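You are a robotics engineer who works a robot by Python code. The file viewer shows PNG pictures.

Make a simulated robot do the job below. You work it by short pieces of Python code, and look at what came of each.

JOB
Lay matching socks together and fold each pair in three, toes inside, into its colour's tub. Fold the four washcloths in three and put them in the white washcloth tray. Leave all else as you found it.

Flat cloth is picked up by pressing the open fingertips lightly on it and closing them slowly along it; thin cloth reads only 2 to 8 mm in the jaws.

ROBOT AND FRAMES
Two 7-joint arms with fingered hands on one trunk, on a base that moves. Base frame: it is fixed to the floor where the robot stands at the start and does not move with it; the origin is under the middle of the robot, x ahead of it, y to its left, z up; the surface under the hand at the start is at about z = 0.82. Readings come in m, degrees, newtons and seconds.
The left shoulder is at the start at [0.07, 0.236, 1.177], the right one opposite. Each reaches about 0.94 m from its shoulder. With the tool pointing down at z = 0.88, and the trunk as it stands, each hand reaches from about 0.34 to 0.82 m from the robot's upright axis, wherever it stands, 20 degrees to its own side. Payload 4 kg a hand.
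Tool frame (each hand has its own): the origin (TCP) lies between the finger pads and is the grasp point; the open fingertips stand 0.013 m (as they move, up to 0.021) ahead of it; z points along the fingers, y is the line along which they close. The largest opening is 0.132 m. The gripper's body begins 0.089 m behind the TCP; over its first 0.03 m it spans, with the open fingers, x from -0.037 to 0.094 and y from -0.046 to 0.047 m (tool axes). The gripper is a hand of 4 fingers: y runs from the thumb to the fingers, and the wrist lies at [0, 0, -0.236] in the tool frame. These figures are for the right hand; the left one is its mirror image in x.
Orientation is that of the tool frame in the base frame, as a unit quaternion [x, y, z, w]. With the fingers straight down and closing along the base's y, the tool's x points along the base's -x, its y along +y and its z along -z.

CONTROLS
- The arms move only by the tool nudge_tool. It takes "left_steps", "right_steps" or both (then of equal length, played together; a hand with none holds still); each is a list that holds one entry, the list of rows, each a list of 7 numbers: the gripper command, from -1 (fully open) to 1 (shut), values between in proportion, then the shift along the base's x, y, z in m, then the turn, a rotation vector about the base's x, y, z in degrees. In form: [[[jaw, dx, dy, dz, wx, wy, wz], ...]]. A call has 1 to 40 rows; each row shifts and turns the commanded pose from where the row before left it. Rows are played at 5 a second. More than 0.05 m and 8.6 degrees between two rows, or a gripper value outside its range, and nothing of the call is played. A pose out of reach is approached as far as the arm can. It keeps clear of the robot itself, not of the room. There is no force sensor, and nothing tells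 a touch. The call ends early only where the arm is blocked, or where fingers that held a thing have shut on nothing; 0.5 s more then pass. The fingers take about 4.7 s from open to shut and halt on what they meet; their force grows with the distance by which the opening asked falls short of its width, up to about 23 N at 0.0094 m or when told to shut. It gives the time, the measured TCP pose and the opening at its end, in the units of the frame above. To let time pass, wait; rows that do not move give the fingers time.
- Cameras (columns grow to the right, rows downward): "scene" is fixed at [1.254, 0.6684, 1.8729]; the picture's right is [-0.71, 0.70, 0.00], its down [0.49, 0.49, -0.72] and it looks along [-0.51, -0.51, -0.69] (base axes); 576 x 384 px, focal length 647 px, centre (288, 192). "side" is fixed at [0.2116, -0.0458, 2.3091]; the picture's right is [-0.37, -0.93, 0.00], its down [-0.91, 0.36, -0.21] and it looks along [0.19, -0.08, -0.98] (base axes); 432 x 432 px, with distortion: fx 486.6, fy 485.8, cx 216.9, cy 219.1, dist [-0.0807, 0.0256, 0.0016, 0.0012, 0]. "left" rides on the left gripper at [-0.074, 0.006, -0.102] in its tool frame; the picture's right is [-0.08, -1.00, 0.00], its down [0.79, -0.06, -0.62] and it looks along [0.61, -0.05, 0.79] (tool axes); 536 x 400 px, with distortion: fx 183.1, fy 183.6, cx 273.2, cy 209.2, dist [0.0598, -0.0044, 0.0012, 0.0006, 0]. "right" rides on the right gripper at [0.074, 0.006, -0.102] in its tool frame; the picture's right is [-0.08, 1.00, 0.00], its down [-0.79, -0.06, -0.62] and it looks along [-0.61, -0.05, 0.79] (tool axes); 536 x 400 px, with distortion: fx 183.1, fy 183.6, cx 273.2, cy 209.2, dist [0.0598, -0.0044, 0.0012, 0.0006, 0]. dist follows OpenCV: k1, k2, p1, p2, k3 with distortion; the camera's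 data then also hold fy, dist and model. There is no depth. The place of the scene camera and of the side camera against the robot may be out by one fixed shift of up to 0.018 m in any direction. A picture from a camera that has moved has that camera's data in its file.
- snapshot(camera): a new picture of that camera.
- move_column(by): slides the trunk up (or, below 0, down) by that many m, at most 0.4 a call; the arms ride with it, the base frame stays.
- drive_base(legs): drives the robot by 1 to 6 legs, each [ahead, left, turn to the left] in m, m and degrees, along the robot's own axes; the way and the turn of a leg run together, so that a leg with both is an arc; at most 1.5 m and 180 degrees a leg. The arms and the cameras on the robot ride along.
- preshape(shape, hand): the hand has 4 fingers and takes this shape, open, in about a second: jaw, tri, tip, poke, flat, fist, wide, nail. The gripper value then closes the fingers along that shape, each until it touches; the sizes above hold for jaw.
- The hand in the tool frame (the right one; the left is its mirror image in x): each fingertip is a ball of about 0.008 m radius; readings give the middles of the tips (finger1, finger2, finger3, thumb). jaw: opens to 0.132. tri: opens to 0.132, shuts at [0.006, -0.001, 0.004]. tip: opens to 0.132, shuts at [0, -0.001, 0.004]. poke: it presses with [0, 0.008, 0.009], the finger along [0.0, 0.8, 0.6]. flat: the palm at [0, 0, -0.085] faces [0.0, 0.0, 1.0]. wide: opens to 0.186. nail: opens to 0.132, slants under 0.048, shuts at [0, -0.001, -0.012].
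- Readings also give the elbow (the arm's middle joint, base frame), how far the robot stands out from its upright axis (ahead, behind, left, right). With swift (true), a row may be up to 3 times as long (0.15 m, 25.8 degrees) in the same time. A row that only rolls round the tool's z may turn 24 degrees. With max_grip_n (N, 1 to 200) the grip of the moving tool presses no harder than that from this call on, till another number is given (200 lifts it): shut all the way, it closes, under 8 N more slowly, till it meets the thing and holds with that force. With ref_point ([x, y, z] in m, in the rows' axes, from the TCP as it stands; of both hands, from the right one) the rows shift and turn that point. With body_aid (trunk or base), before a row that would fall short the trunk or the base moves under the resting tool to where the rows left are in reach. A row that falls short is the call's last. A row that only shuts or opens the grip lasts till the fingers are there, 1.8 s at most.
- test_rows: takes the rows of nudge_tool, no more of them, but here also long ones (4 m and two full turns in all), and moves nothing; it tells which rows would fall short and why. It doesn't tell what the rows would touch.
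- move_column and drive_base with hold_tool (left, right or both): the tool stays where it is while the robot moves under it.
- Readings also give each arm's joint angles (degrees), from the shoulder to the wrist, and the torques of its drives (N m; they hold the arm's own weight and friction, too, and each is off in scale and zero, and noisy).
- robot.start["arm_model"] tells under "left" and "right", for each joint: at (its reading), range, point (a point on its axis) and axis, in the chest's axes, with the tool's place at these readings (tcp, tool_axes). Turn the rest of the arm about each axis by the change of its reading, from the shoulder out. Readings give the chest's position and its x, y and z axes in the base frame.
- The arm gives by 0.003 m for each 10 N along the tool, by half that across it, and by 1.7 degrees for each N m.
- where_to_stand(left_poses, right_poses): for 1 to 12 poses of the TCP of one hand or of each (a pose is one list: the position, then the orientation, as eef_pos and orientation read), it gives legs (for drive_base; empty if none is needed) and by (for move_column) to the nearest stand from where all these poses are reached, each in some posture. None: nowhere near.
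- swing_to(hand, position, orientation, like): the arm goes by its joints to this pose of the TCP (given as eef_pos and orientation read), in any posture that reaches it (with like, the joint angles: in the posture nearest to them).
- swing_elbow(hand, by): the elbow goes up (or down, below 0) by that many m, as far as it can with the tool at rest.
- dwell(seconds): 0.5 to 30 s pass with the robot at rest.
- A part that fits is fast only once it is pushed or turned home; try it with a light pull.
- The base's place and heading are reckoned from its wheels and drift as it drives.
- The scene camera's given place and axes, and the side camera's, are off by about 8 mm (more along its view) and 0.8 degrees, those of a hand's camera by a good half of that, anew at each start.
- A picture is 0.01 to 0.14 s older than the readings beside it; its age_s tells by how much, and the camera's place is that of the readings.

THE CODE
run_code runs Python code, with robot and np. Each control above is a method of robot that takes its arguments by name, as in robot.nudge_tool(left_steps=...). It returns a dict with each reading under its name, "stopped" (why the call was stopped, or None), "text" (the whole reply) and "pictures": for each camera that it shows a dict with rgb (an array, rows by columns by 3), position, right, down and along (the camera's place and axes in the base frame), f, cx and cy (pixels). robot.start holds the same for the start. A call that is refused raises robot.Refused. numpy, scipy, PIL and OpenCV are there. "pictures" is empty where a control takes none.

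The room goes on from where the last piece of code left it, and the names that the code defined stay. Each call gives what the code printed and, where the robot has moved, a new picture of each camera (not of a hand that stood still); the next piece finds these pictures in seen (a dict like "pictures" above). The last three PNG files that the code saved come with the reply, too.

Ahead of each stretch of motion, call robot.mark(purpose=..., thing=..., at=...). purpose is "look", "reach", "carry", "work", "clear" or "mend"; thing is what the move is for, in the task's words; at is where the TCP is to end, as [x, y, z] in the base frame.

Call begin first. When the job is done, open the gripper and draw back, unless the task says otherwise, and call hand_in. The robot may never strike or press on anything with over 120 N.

Request:
begin()

```text
The code runs in /workdir/runs/start0.
time: 0.0
left_eef_pos: [0.5488, 0.2576, 1.0467]
left_orientation: [-0.003, 1.0, 0.003, -0.003]
left_gripper_width: 0.1319
left_shape: jaw
left_fingertips: [[-0.0224, 0.0739, 0.005], [0.0004, 0.0744, 0.0045], [0.0228, 0.0742, 0.004], [0.0009, -0.077, 0.004]]
left_joint angles: [137.3, 32.9, -131.1, 95.8, -75.5, 36.8, -126.4]
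left_joint torques: [18.0, -3.12, 7.4, -4.14, 0.13, 0.02, -0.09]
left_elbow: [0.292, 0.4041, 1.3869]
right_eef_pos: [0.5759, -0.1914, 0.9848]
right_orientation: [0.003, 1.0, 0.0, 0.001]
right_gripper_width: 0.1319
right_shape: jaw
right_fingertips: [[0.0229, 0.0737, 0.005], [-0.0004, 0.0742, 0.0052], [-0.0225, 0.0742, 0.004], [0.0006, -0.0746, 0.0041]]
right_joint angles: [126.8, 26.0, -126.9, 92.3, -69.8, 31.5, 61.7]
right_joint torques: [18.22, -2.28, 7.5, -3.25, 0.13, -0.16, -0.15]
right_elbow: [0.3401, -0.3648, 1.3559]
trunk travel left (down, up): [-0.657, 0.283]
robot x, y, heading: [0.0012, 0.0025, -0.1]
stands out: [0.65, 0.29, 0.49, 0.45]
chest position: [0.0044, 0.0002, 1.1769]
chest axes: [[1.0, 0.0, -0.0039], [0.0, 1.0, -0.0003], [0.0039, 0.0003, 1.0]]
at 0 s; pictures: scene, right, left, side
```

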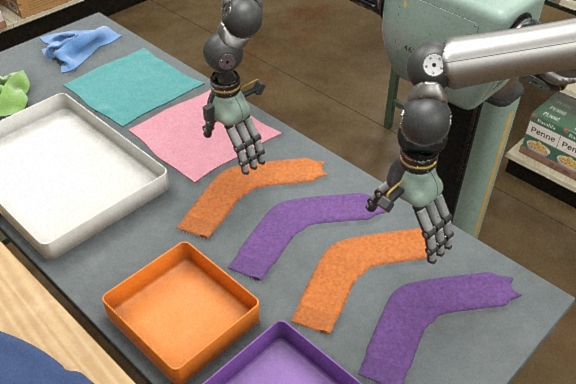

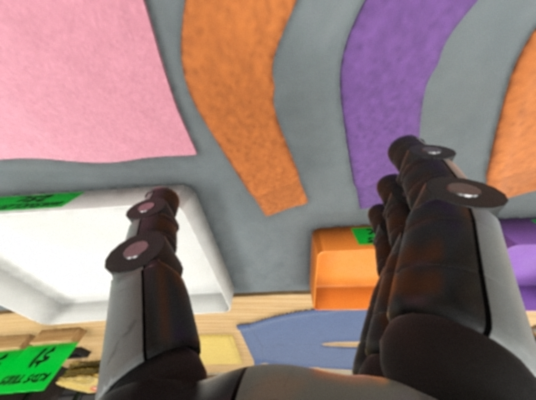

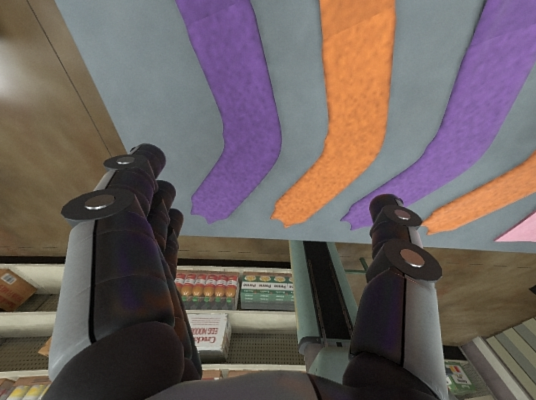

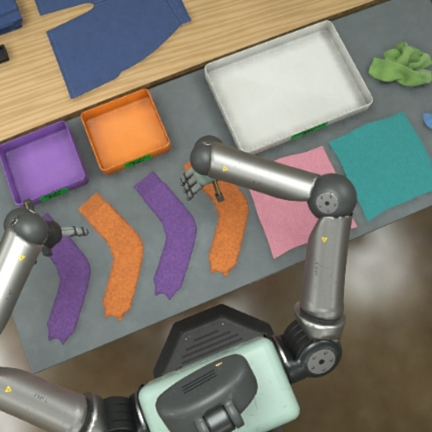

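```python
import cv2, json
from PIL import Image
print(robot.start.keys())
for k,v in robot.start['pictures'].items():
    print(k,{a:(b if a!='rgb' else b.shape) for a,b in v.items()})
print(robot.start['arm_model'])
def save(p,name,s=3,crop=None):
    im=p['rgb'] if isinstance(p,dict) else p
    if crop is not None: im=im[crop[1]:crop[3],crop[0]:crop[2]]
    Image.fromarray(cv2.resize(np.ascontiguousarray(im),None,fx=s,fy=s,interpolation=cv2.INTER_CUBIC)).save(name)
P0=robot.start['pictures']
save(P0['scene'],'scene.png',3); save(P0['side'],'side.png',3); save(P0['right'],'right.png',3)
print([m for m in dir(robot) if not m.startswith('_')])
```

```text
dict_keys(['stopped', 'text', 'time', 'left_eef_pos', 'left_orientation', 'left_gripper_width', 'left_shape', 'left_fingertips', 'left_joint angles', 'left_joint torques', 'left_elbow', 'right_eef_pos', 'right_orientation', 'right_gripper_width', 'right_shape', 'right_fingertips', 'right_joint angles', 'right_joint torques', 'right_elbow', 'trunk travel left (down, up)', 'robot x, y, heading', 'stands out', 'chest position', 'chest axes', 'pictures', 'arm_model'])
scene {'position': array([1.254 , 0.6684, 1.8729]), 'right': array([-0.7097,  0.7045,  0.    ]), 'down': array([ 0.4853,  0.4888, -0.725 ]), 'along': array([-0.5108, -0.5145, -0.6888]), 'f': 647.3, 'cx': 288.0, 'cy': 192.0, 'age_s': 0.105, 'rgb': (384, 576, 3)}
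right {'position': array([ 0.5013, -0.185 ,  1.086 ]), 'right': array([ 8.170e-02,  9.966e-01, -9.000e-04]), 'down': array([ 0.7833, -0.0637,  0.6184]), 'along': array([ 0.6162, -0.0512, -0.7859]), 'f': 183.1, 'cx': 273.2, 'cy': 209.2, 'fy': 183.6, 'dist': array([ 0.0598, -0.0044,  0.0012,  0.0006,  0.    ]), 'model': 'radial', 'age_s': 0.039, 'rgb': (400, 536, 3)}
left {'position': array([0.6227, 0.2633, 1.1476]), 'right': array([ 0.0864, -0.9963, -0.0054]), 'down': array([-0.7809, -0.0711,  0.6207]), 'along': array([-0.6188, -0.0494, -0.7841]), 'f': 183.1, 'cx': 273.2, 'cy': 209.2, 'fy': 183.6, 'dist': array([ 0.0598, -0.0044,  0.0012,  0.0006,  0.    ]), 'model': 'radial', 'age_s': 0.024, 'rgb': (400, 536, 3)}
side {'position': array([ 0.2116, -0.0458,  2.3091]), 'right': array([-0.3731, -0.9278,  0.    ]), 'down': array([-0.9071,  0.3647, -0.21  ]), 'along': array([ 0.1948, -0.0783, -0.9777]), 'f': 486.6, 'cx': 216.9, 'cy': 219.1, 'fy': 485.8, 'dist': array([-0.0807,  0.0256,  0.0016,  0.0012,  0.    ]), 'model': 'radial', 'age_s': 0.064, 'rgb': (432, 432, 3)}
{'left': {'at': [137.3, 32.91, -131.07, 95.77, -75.53, 36.76, -126.4], 'range': [[-66.0, 170.0], [-23.0, 147.0], [-147.0, 147.0], [2.0, 144.0], [-84.0, 84.0], [-115.0, 115.0], [-172.0, 172.0]], 'point': [[0.0654, 0.162, 0.0006], [0.0654, 0.2352, 0.0006], [0.1245, 0.2918, 0.0651], [0.2863, 0.404, 0.2113], [0.5026, 0.2272, 0.1733], [0.5402, 0.2557, 0.1106], [0.5403, 0.256, 0.0556]], 'axis': [[0.0, -1.0, -0.0003], [-0.7376, -0.0002, 0.6753], [-0.5669, -0.5431, -0.6194], [0.3151, 0.5517, -0.7722], [-0.6405, -0.4767, -0.602], [-0.5993, 0.8005, 0.0038], [-0.0012, -0.0057, 1.0]], 'slides': [False, False, False, False, False, False, False], 'tcp': [0.5405, 0.2571, -0.1257], 'tool_axes': [[-1.0, -0.0074, -0.0013], [-0.0074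, 1.0, 0.0056], [0.0012, 0.0057, -1.0]]}, 'right': {'at': [126.77, 26.0, -126.86, 92.32, -69.77, 31.52, 61.65], 'range': [[-66.0, 170.0], [-23.0, 147.0], [-147.0, 147.0], [2.0, 144.0], [-84.0, 84.0], [-115.0, 115.0], [-172.0, 172.0]], 'point': [[0.0654, -0.1626, 0.0005], [0.0654, -0.2358, 0.0005], [0.1402, -0.2815, 0.0568], [0.3349, -0.3656, 0.1799], [0.5296, -0.1721, 0.1154], [0.5661, -0.1918, 0.0488], [0.5666, -0.1918, -0.0062]], 'axis': [[0.0, -1.0, -0.0003], [0.6017, 0.0002, -0.7987], [0.7179, -0.4385, 0.5407], [-0.2715, 0.5389, 0.7974], [0.7432, -0.409, 0.5294], [0.4799, 0.8773, 0.004], [0.0088, -0.0002, -1.0]], 'slides': [False, False, False, False, False, False, False], 'tcp': [0.5682, -0.1918, -0.1875], 'tool_axes': [[-0.9999, 0.0058, -0.0088], [0.0058, 1.0, -0.0002], [0.0088, -0.0002, -1.0]]}}
['Refused', 'start']
at 0 s; pictures: scene.png, side.png, right.png
```

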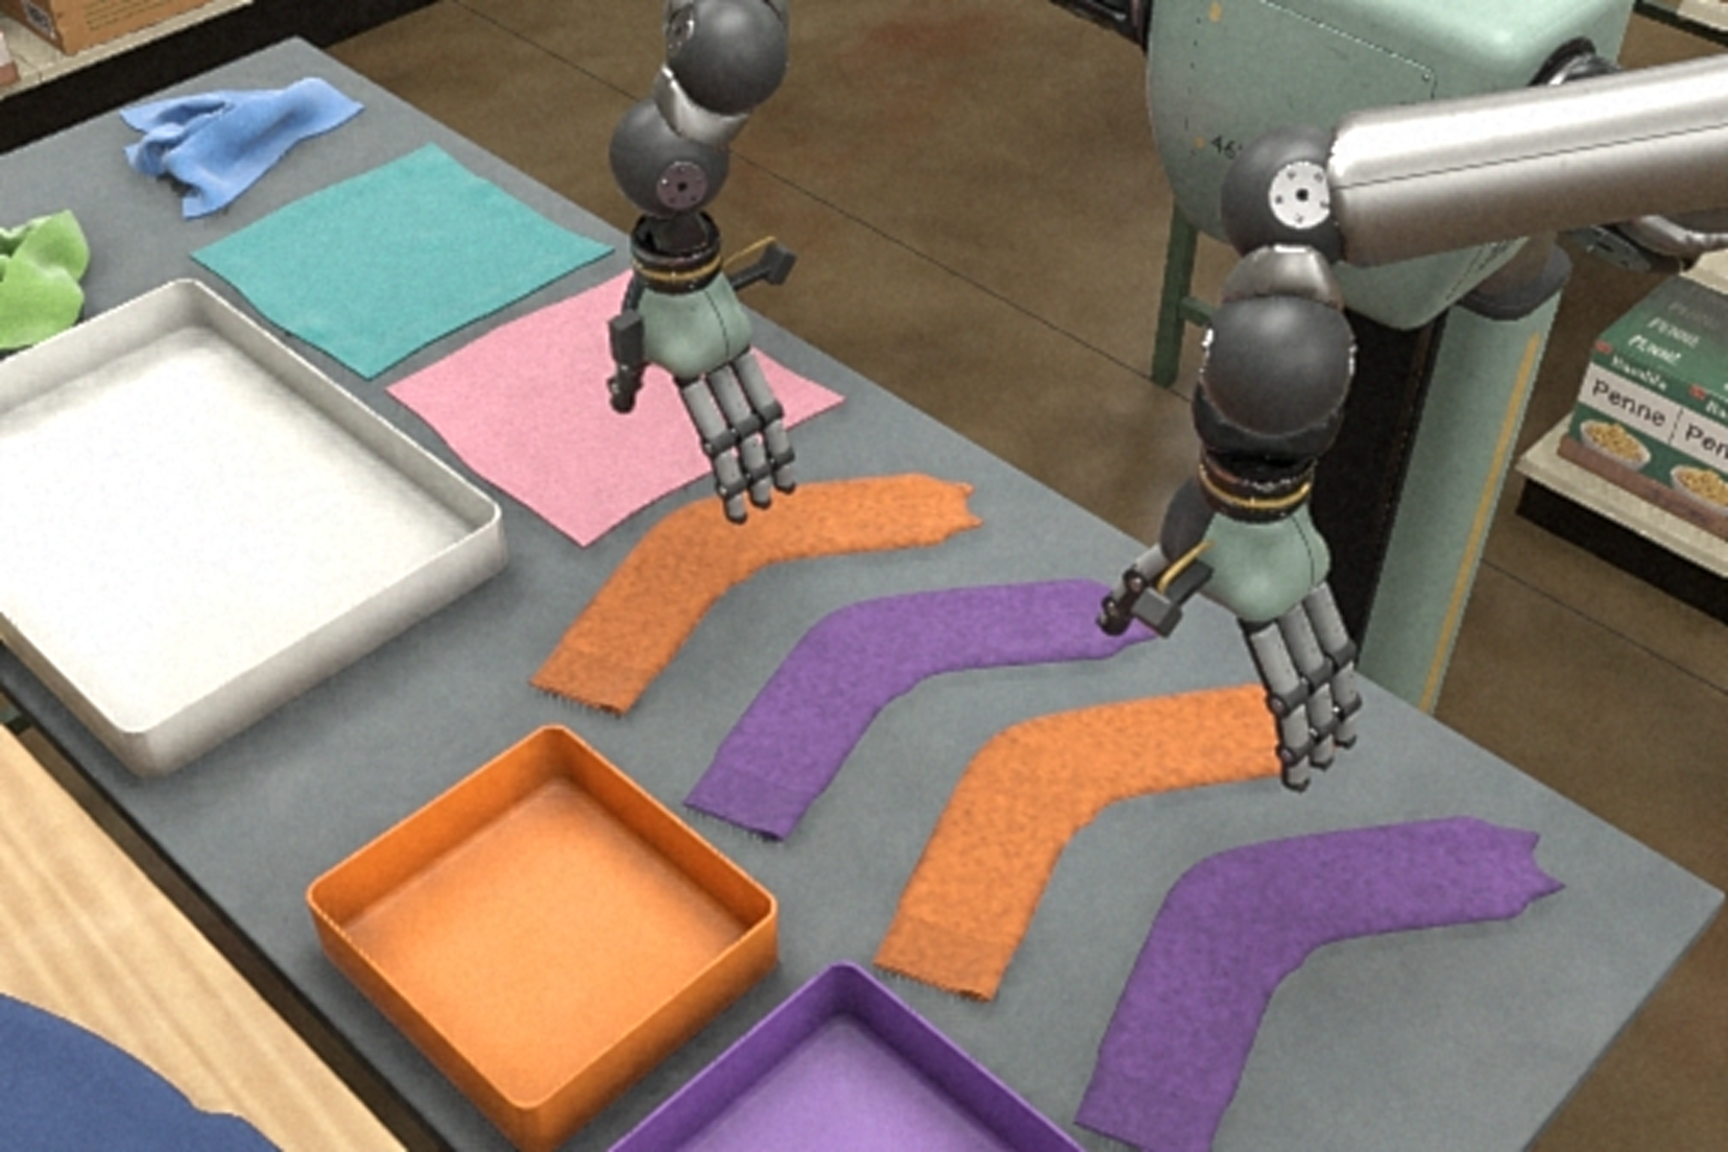

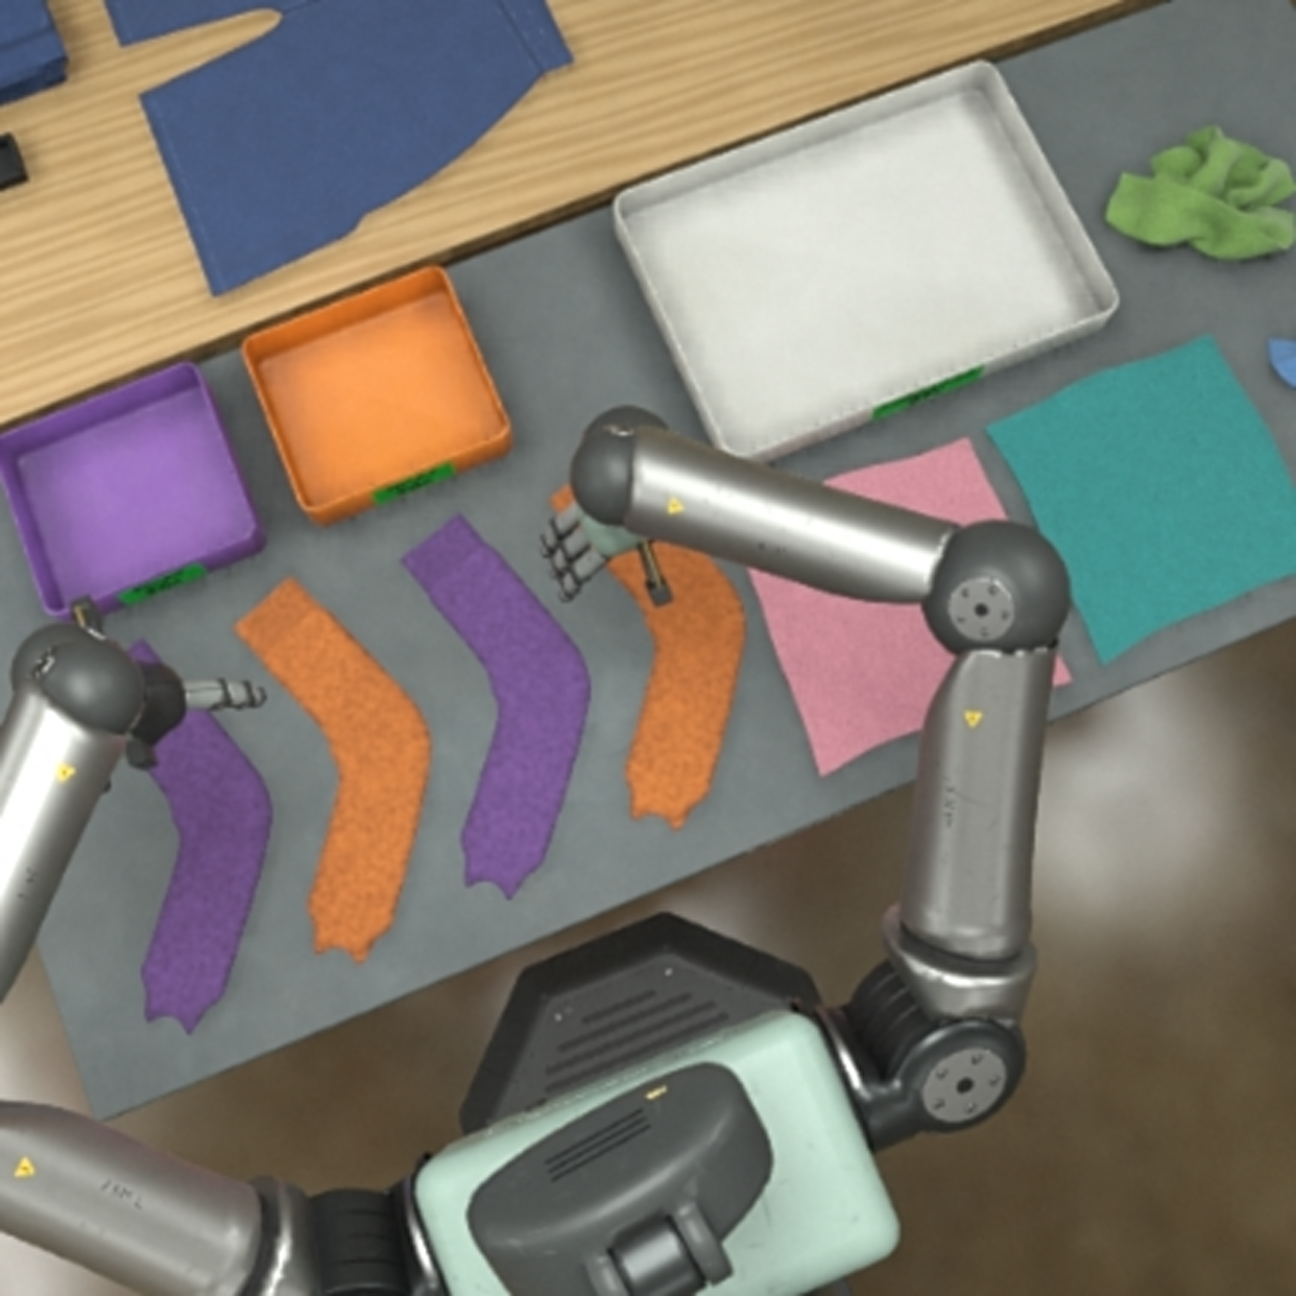

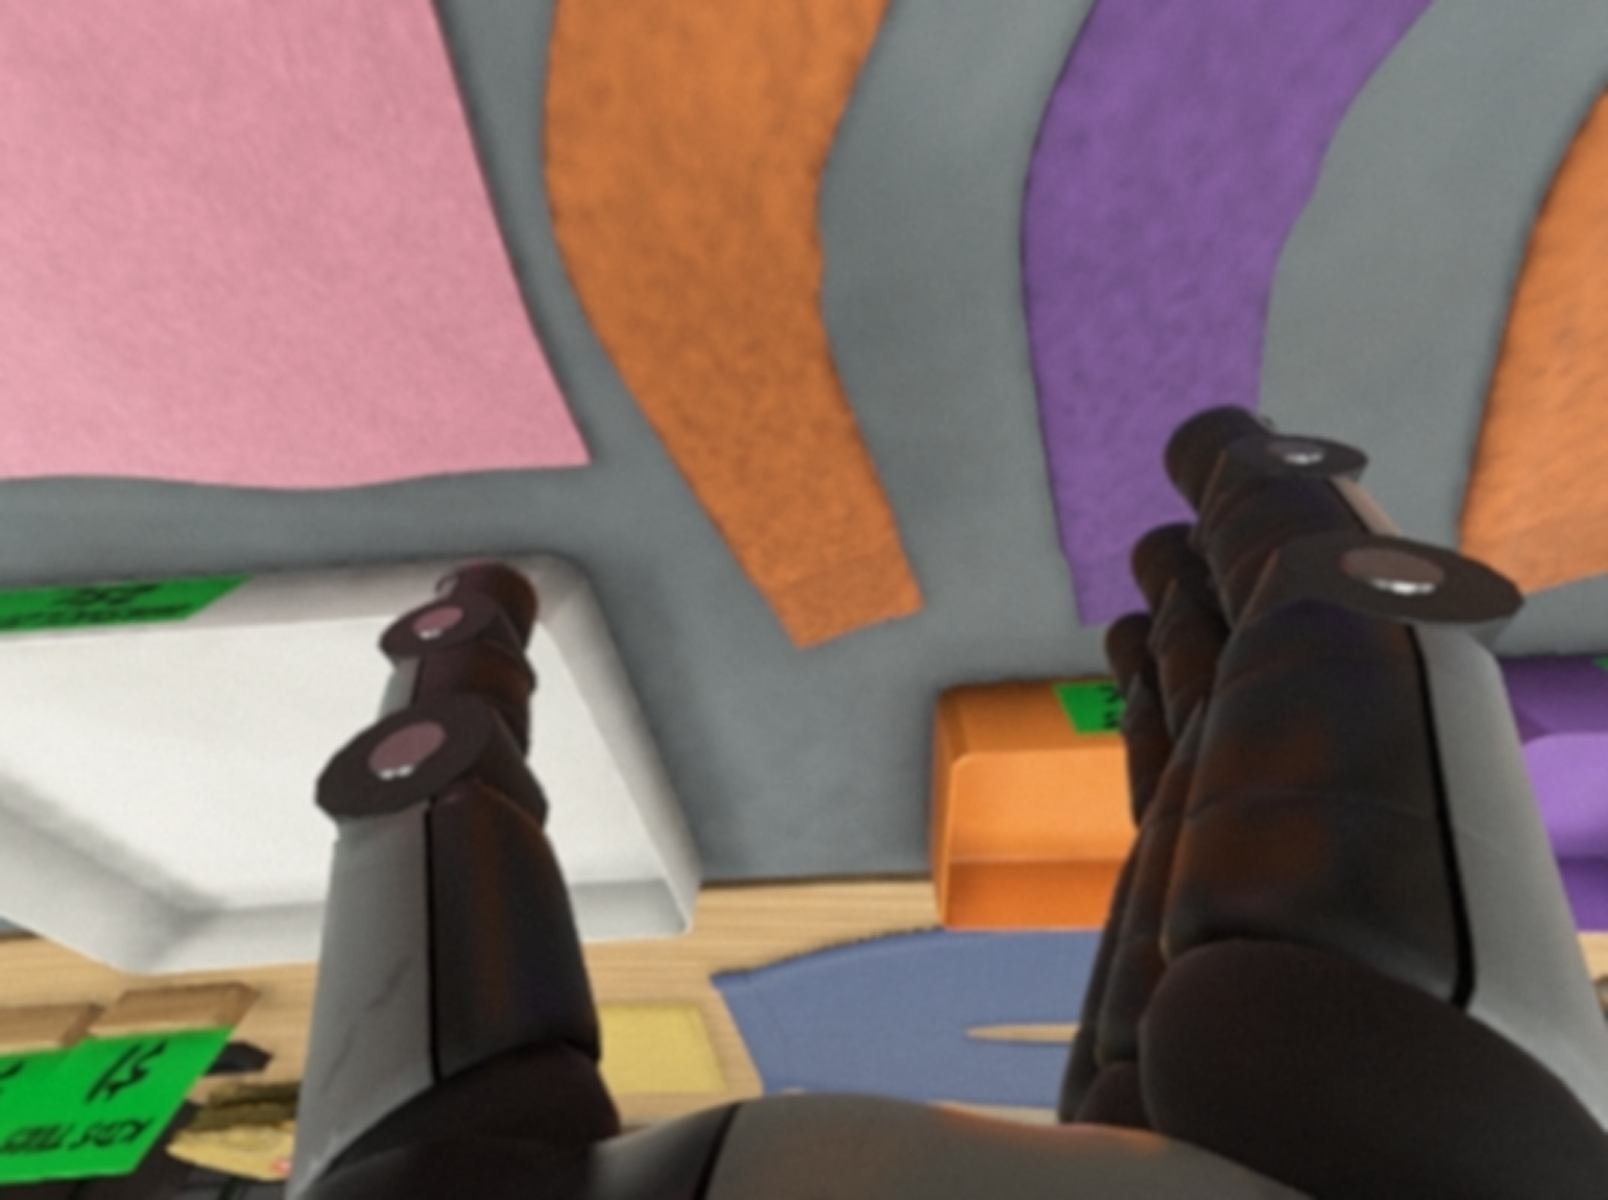

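```python
from scipy.spatial.transform import Rotation as Rot
def KD(p):
    K=np.array([[p['f'],0,p['cx']],[0,p.get('fy',p['f']),p['cy']],[0,0,1.]])
    return K,np.array(p.get('dist',np.zeros(5)),float)
def Rm(p): return np.array([p['right'],p['down'],p['along']],float)
def proj(p,X):
    X=np.asarray(X,float); sh=X.shape[:-1]
    c=(X.reshape(-1,3)-p['position'])@Rm(p).T
    K,D=KD(p); z=c[:,2].copy(); bad=z<1e-3; z[bad]=1e-3
    x=c[:,0]/z;y=c[:,1]/z;r2=x*x+y*y
    k=1+D[0]*r2+D[1]*r2**2+D[4]*r2**3
    xd=x*k+2*D[2]*x*y+D[3]*(r2+2*x*x); yd=y*k+D[2]*(r2+2*y*y)+2*D[3]*x*y
    uv=np.stack([K[0,0]*xd+K[0,2],K[1,1]*yd+K[1,2]],1)
    uv[bad|(r2>6)]=-1e4
    return uv.reshape(*sh,2)
def ray(p,u,v):
    K,D=KD(p)
    n=cv2.undistortPointsIter(np.array([[[u,v]]],float),K,D,None,None,(3,100,1e-9))[0,0]
    d=Rm(p).T@np.array([n[0],n[1],1.]); return d/np.linalg.norm(d)
def onz(p,u,v,z=0.82):
    d=ray(p,u,v); o=np.array(p['position']); return o+d*(z-o[2])/d[2]
def tri(*obs):
    A=np.zeros((3,3));b=np.zeros(3)
    for p,u,v in obs:
        d=ray(p,u,v);M=np.eye(3)-np.outer(d,d);A+=M;b+=M@p['position']
    X=np.linalg.solve(A,b)
    return X,[float(np.linalg.norm(np.cross(X-p['position'],ray(p,u,v)))) for p,u,v in obs]
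def ortho(p,xr=(0.25,1.0),yr=(-1.2,0.5),z=0.82,s=1000,grid=0.05,marks=None,name=None):
    xs=np.arange(xr[1],xr[0],-1/s); ys=np.arange(yr[1],yr[0],-1/s)
    Y,X=np.meshgrid(ys,xs)
    uv=proj(p,np.stack([X,Y,np.full_like(X,z)],-1)).astype(np.float32)
    im=cv2.remap(np.ascontiguousarray(p['rgb']),uv[...,0],uv[...,1],cv2.INTER_CUBIC)
    if grid:
        ov=im.copy()
        for x in np.arange(np.ceil(xr[0]/grid)*grid,xr[1],grid):
            r=int(round((xr[1]-x)*s)); cv2.line(ov,(0,r),(im.shape[1],r),(255,255,255),1)
        for y in np.arange(np.ceil(yr[0]/grid)*grid,yr[1],grid):
            c=int(round((yr[1]-y)*s)); cv2.line(ov,(c,0),(c,im.shape[0]),(255,255,255),1)
        im=cv2.addWeighted(ov,0.3,im,0.7,0)
        for x in np.arange(np.ceil(xr[0]/grid)*grid,xr[1],grid):
            r=int(round((xr[1]-x)*s)); cv2.putText(im,'%.2f'%x,(2,r-2),0,0.42,(255,255,0),1,cv2.LINE_AA)
        for y in np.arange(np.ceil(yr[0]/grid)*grid,yr[1],grid):
            c=int(round((yr[1]-y)*s)); cv2.putText(im,'%.2f'%y,(c-18,12),0,0.42,(255,255,0),1,cv2.LINE_AA)
    if marks is not None:
        for m in marks: cv2.circle(im,(int(round((yr[1]-m[1])*s)),int(round((xr[1]-m[0])*s))),4,(255,0,0),-1)
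    if name: Image.fromarray(im).save(name)
    return im
ortho(P0['scene'],name='o1.png');ortho(P0['side'],name='o2.png')
a=ortho(P0['left'],xr=(0.25,0.8),yr=(-0.4,0.45));b=ortho(P0['right'],xr=(0.25,0.8),yr=(-0.7,0.15))
Image.fromarray(np.hstack([a,b])).save('o3.png')
```

```text
at 0 s; pictures: o1.png, o2.png, o3.png
```

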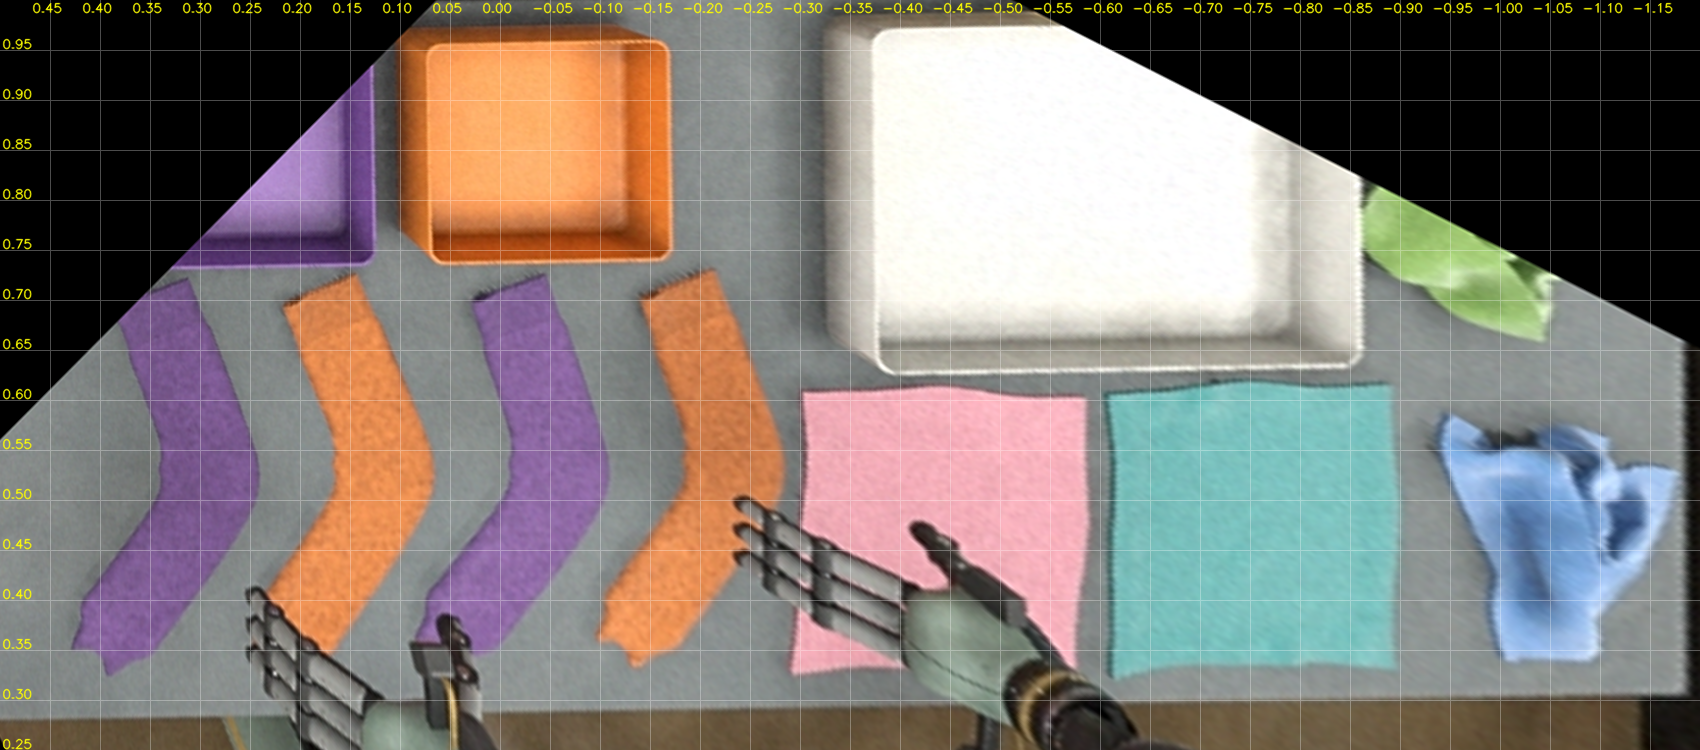

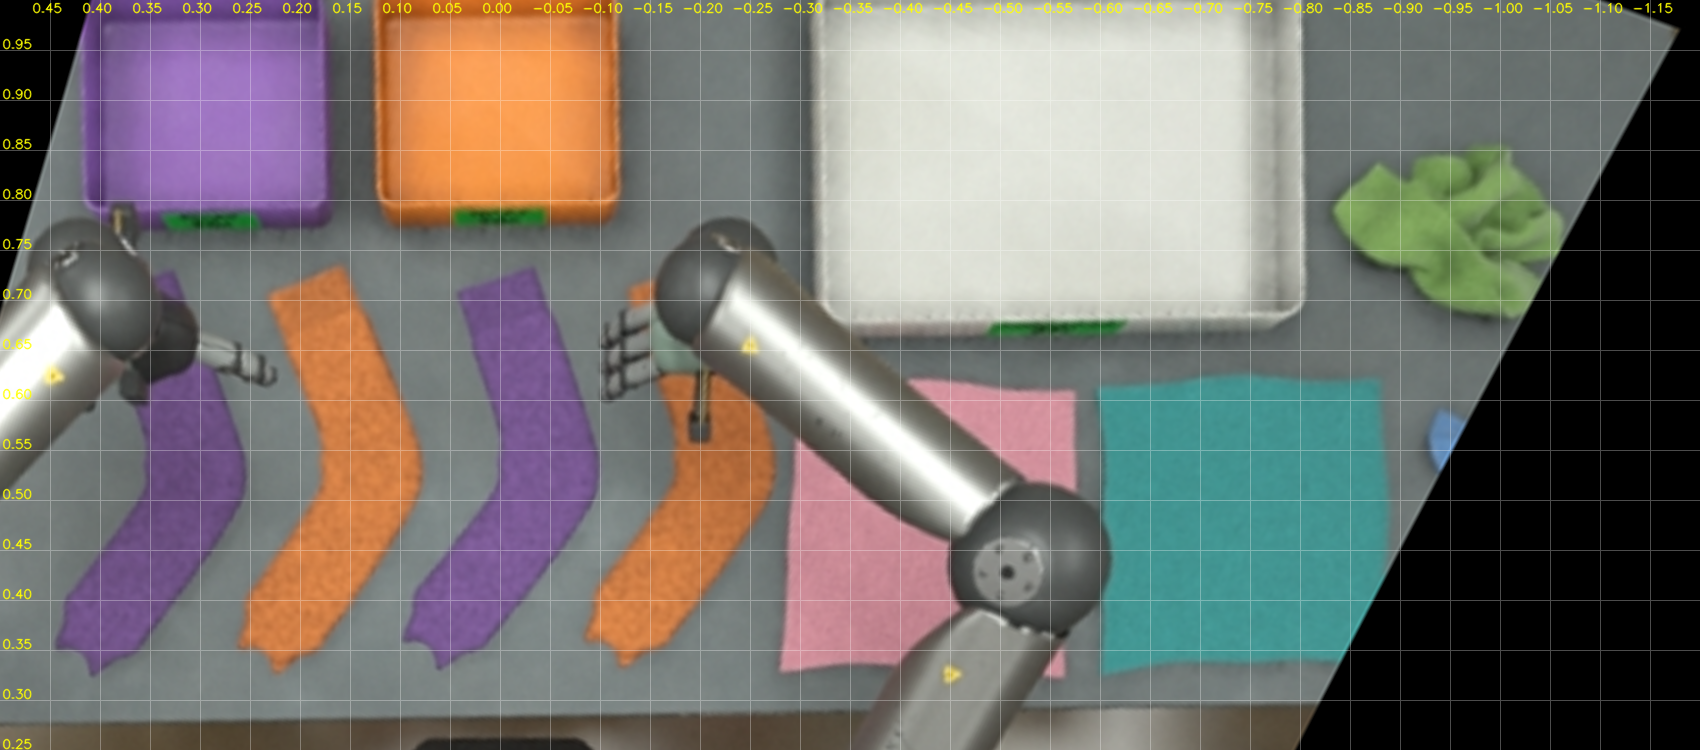

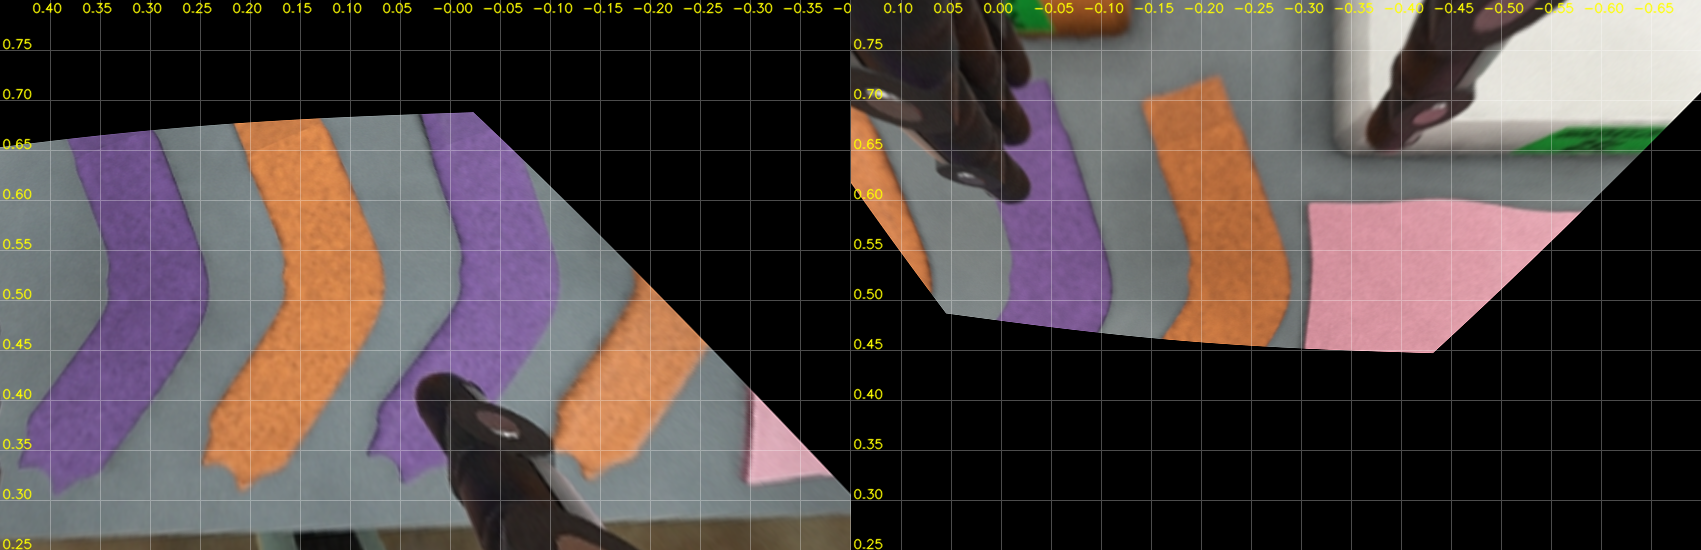

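```python
from scipy.optimize import least_squares
from scipy.spatial import cKDTree
from scipy import ndimage as ndi
import matplotlib
print('mpl ok')
```

```text
Traceback (most recent call last):
  File "code3", line 5, in <module>
    import matplotlib
ModuleNotFoundError: No module named 'matplotlib'
at 0 s; pictures: none, as the robot has not moved
```

```python
def RR(r,h): return Rot.from_quat(r[h+'_orientation'])
def tips(r,h): return np.array(r[h+'_eef_pos'])+RR(r,h).apply(np.array(r[h+'_fingertips']))
def overlay(p,pts,s=4,crop=None,rad=0.008):
    im=p['rgb']; x0=y0=0
    if crop is not None: im=im[crop[1]:crop[3],crop[0]:crop[2]]; x0,y0=crop[:2]
    im=cv2.resize(np.ascontiguousarray(im),None,fx=s,fy=s,interpolation=cv2.INTER_CUBIC)
    for X in pts:
        d=X-p['position']; d=d/np.linalg.norm(d); a=np.cross(d,[0.3,0.2,1]); a/=np.linalg.norm(a); b=np.cross(d,a)
        t=np.linspace(0,2*np.pi,24)[:,None]
        uv=proj(p,X+rad*(np.cos(t)*a+np.sin(t)*b))
        if uv.min()<-5000: continue
        q=((uv-[x0,y0]+0.5)*s-0.5)
        cv2.polylines(im,[np.round(q).astype(np.int32)],True,(255,0,0),1,cv2.LINE_AA)
    return im
S=robot.start
T=np.vstack([tips(S,'left'),tips(S,'right')])
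Image.fromarray(overlay(P0['scene'],T,5,(180,80,480,290))).save('a.png')
Image.fromarray(np.hstack([overlay(P0['left'],T[:4],2),overlay(P0['right'],T[4:],2)])).save('b.png')
Image.fromarray(overlay(P0['side'],T,6,(0,140,260,280))).save('c.png')
```

```text
at 0 s; pictures: a.png, c.png
```

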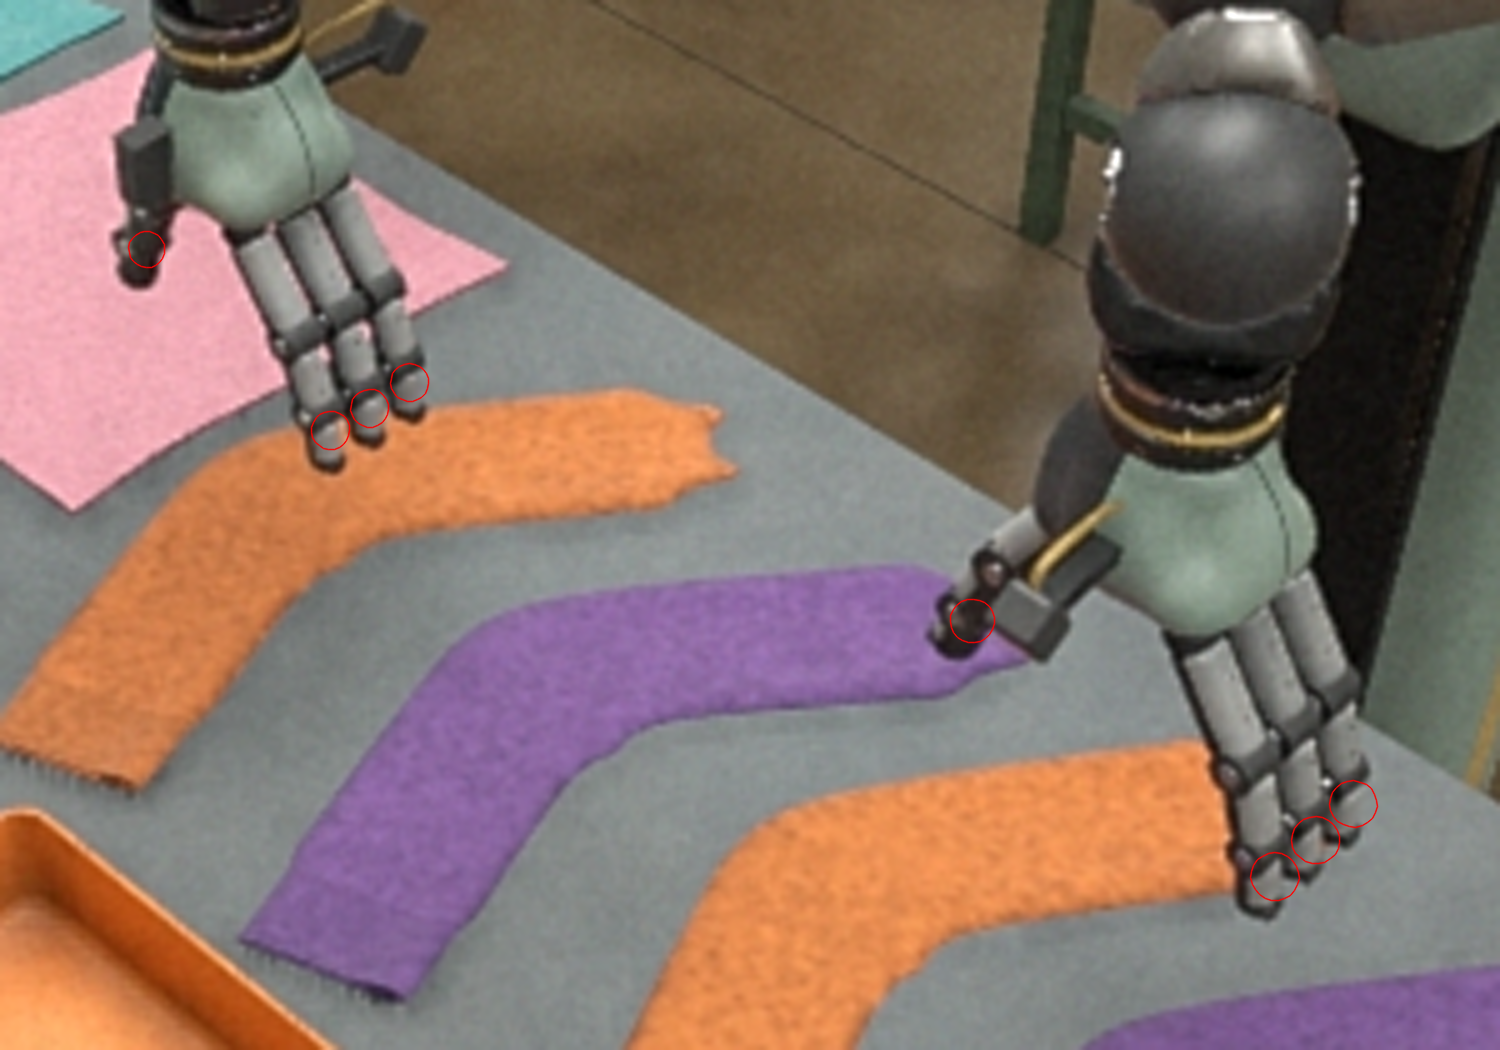

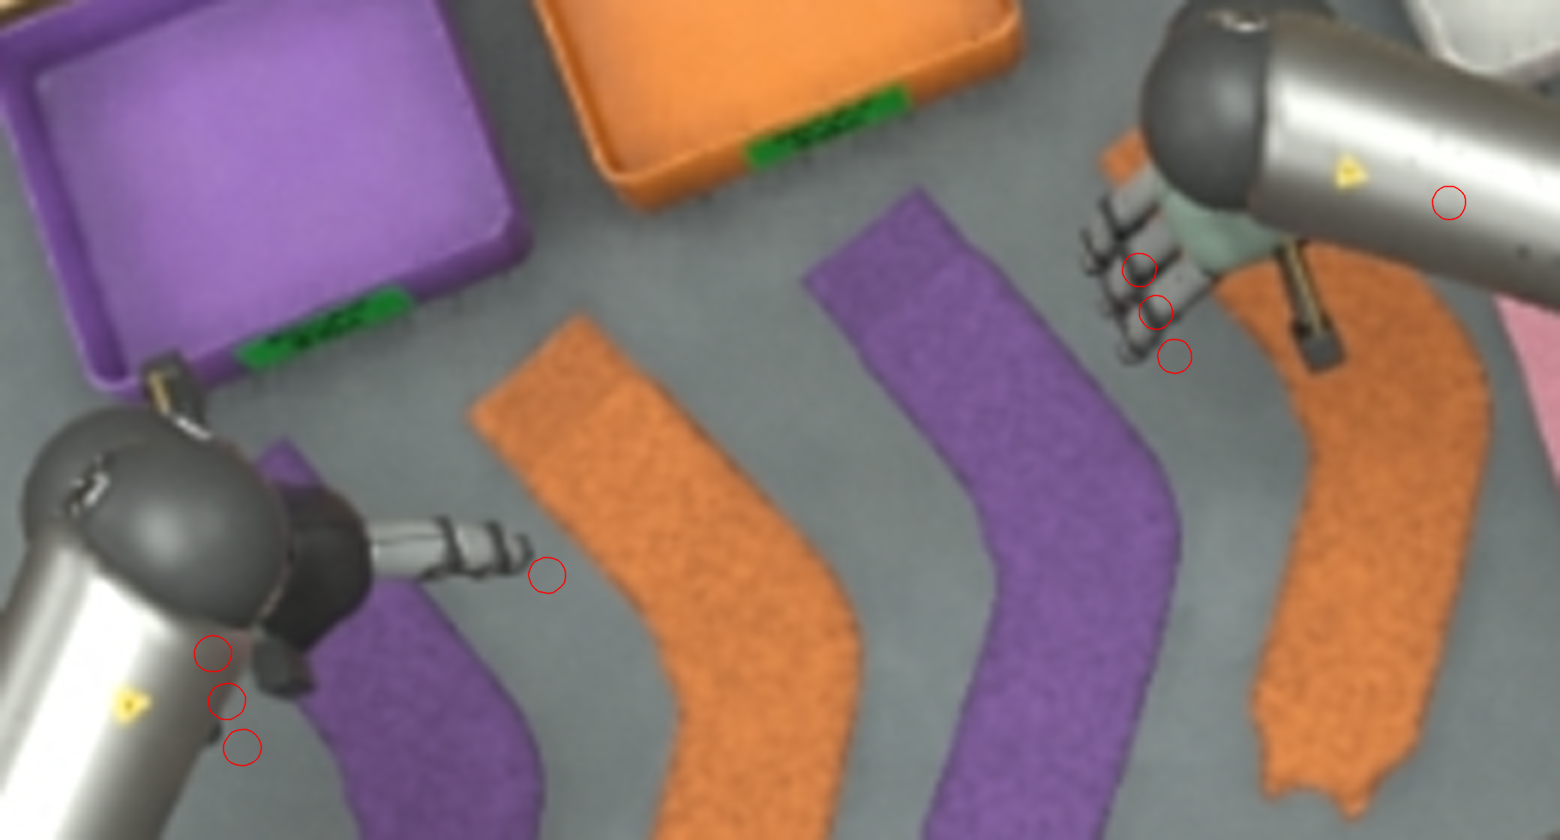

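View /workdir/runs/start0/b.png

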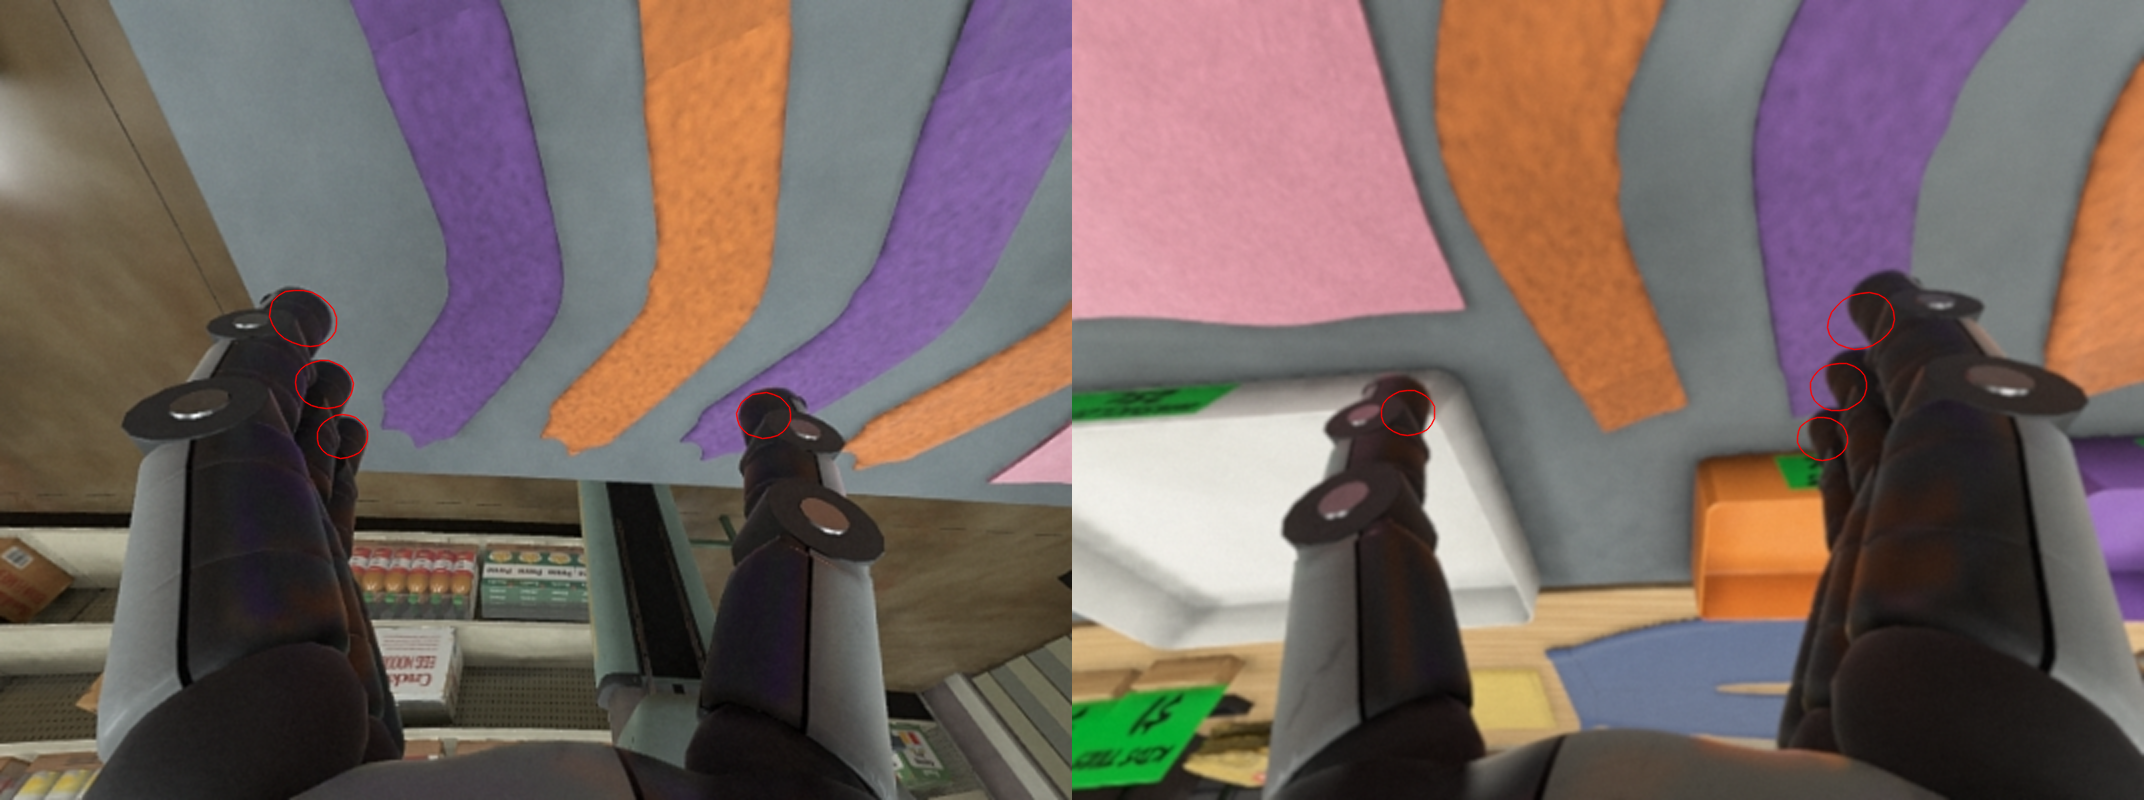

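```python
def tiles(items,s=8,h=24,gam=0.55,cols=4):
    out=[]
    for p,(u,v) in items:
        u0,v0=int(round(u))-h,int(round(v))-h
        im=cv2.copyMakeBorder(p['rgb'],h*2,h*2,h*2,h*2,0)[v0+2*h:v0+4*h,u0+2*h:u0+4*h]
        im=(255*(im/255.)**gam).astype(np.uint8)
        im=cv2.resize(im,None,fx=s,fy=s,interpolation=cv2.INTER_CUBIC)
        for k in range(0,2*h):
            if (u0+k)%10==0:
                c=int((k+.5)*s);cv2.line(im,(c,0),(c,8),(255,255,0),1);cv2.putText(im,str(u0+k),(c-12,20),0,0.4,(255,255,0),1)
                for j in range(0,2*h):
                    if (v0+j)%10==0: cv2.circle(im,(c,int((j+.5)*s)),1,(255,255,0),-1)
            if (v0+k)%10==0:
                c=int((k+.5)*s);cv2.putText(im,str(v0+k),(0,c+4),0,0.4,(255,255,0),1)
        out.append(im)
    while len(out)%cols: out.append(np.zeros_like(out[0]))
    return np.vstack([np.hstack(out[i:i+cols]) for i in range(0,len(out),cols)])
it=[(P0['left'],proj(P0['left'],X)) for X in T[:4]]+[(P0['right'],proj(P0['right'],X)) for X in T[4:]]
print(np.round([i[1] for i in it],1))
Image.fromarray(tiles(it)).save('a.png')
```

```text
[[151.9 158.9]
 [162.3 191.9]
 [171.1 217.7]
 [380.9 207.2]
 [393.3 160.3]
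 [382.2 193. ]
 [374.3 218.8]
 [168.1 206. ]]
at 0 s; pictures: a.png
```

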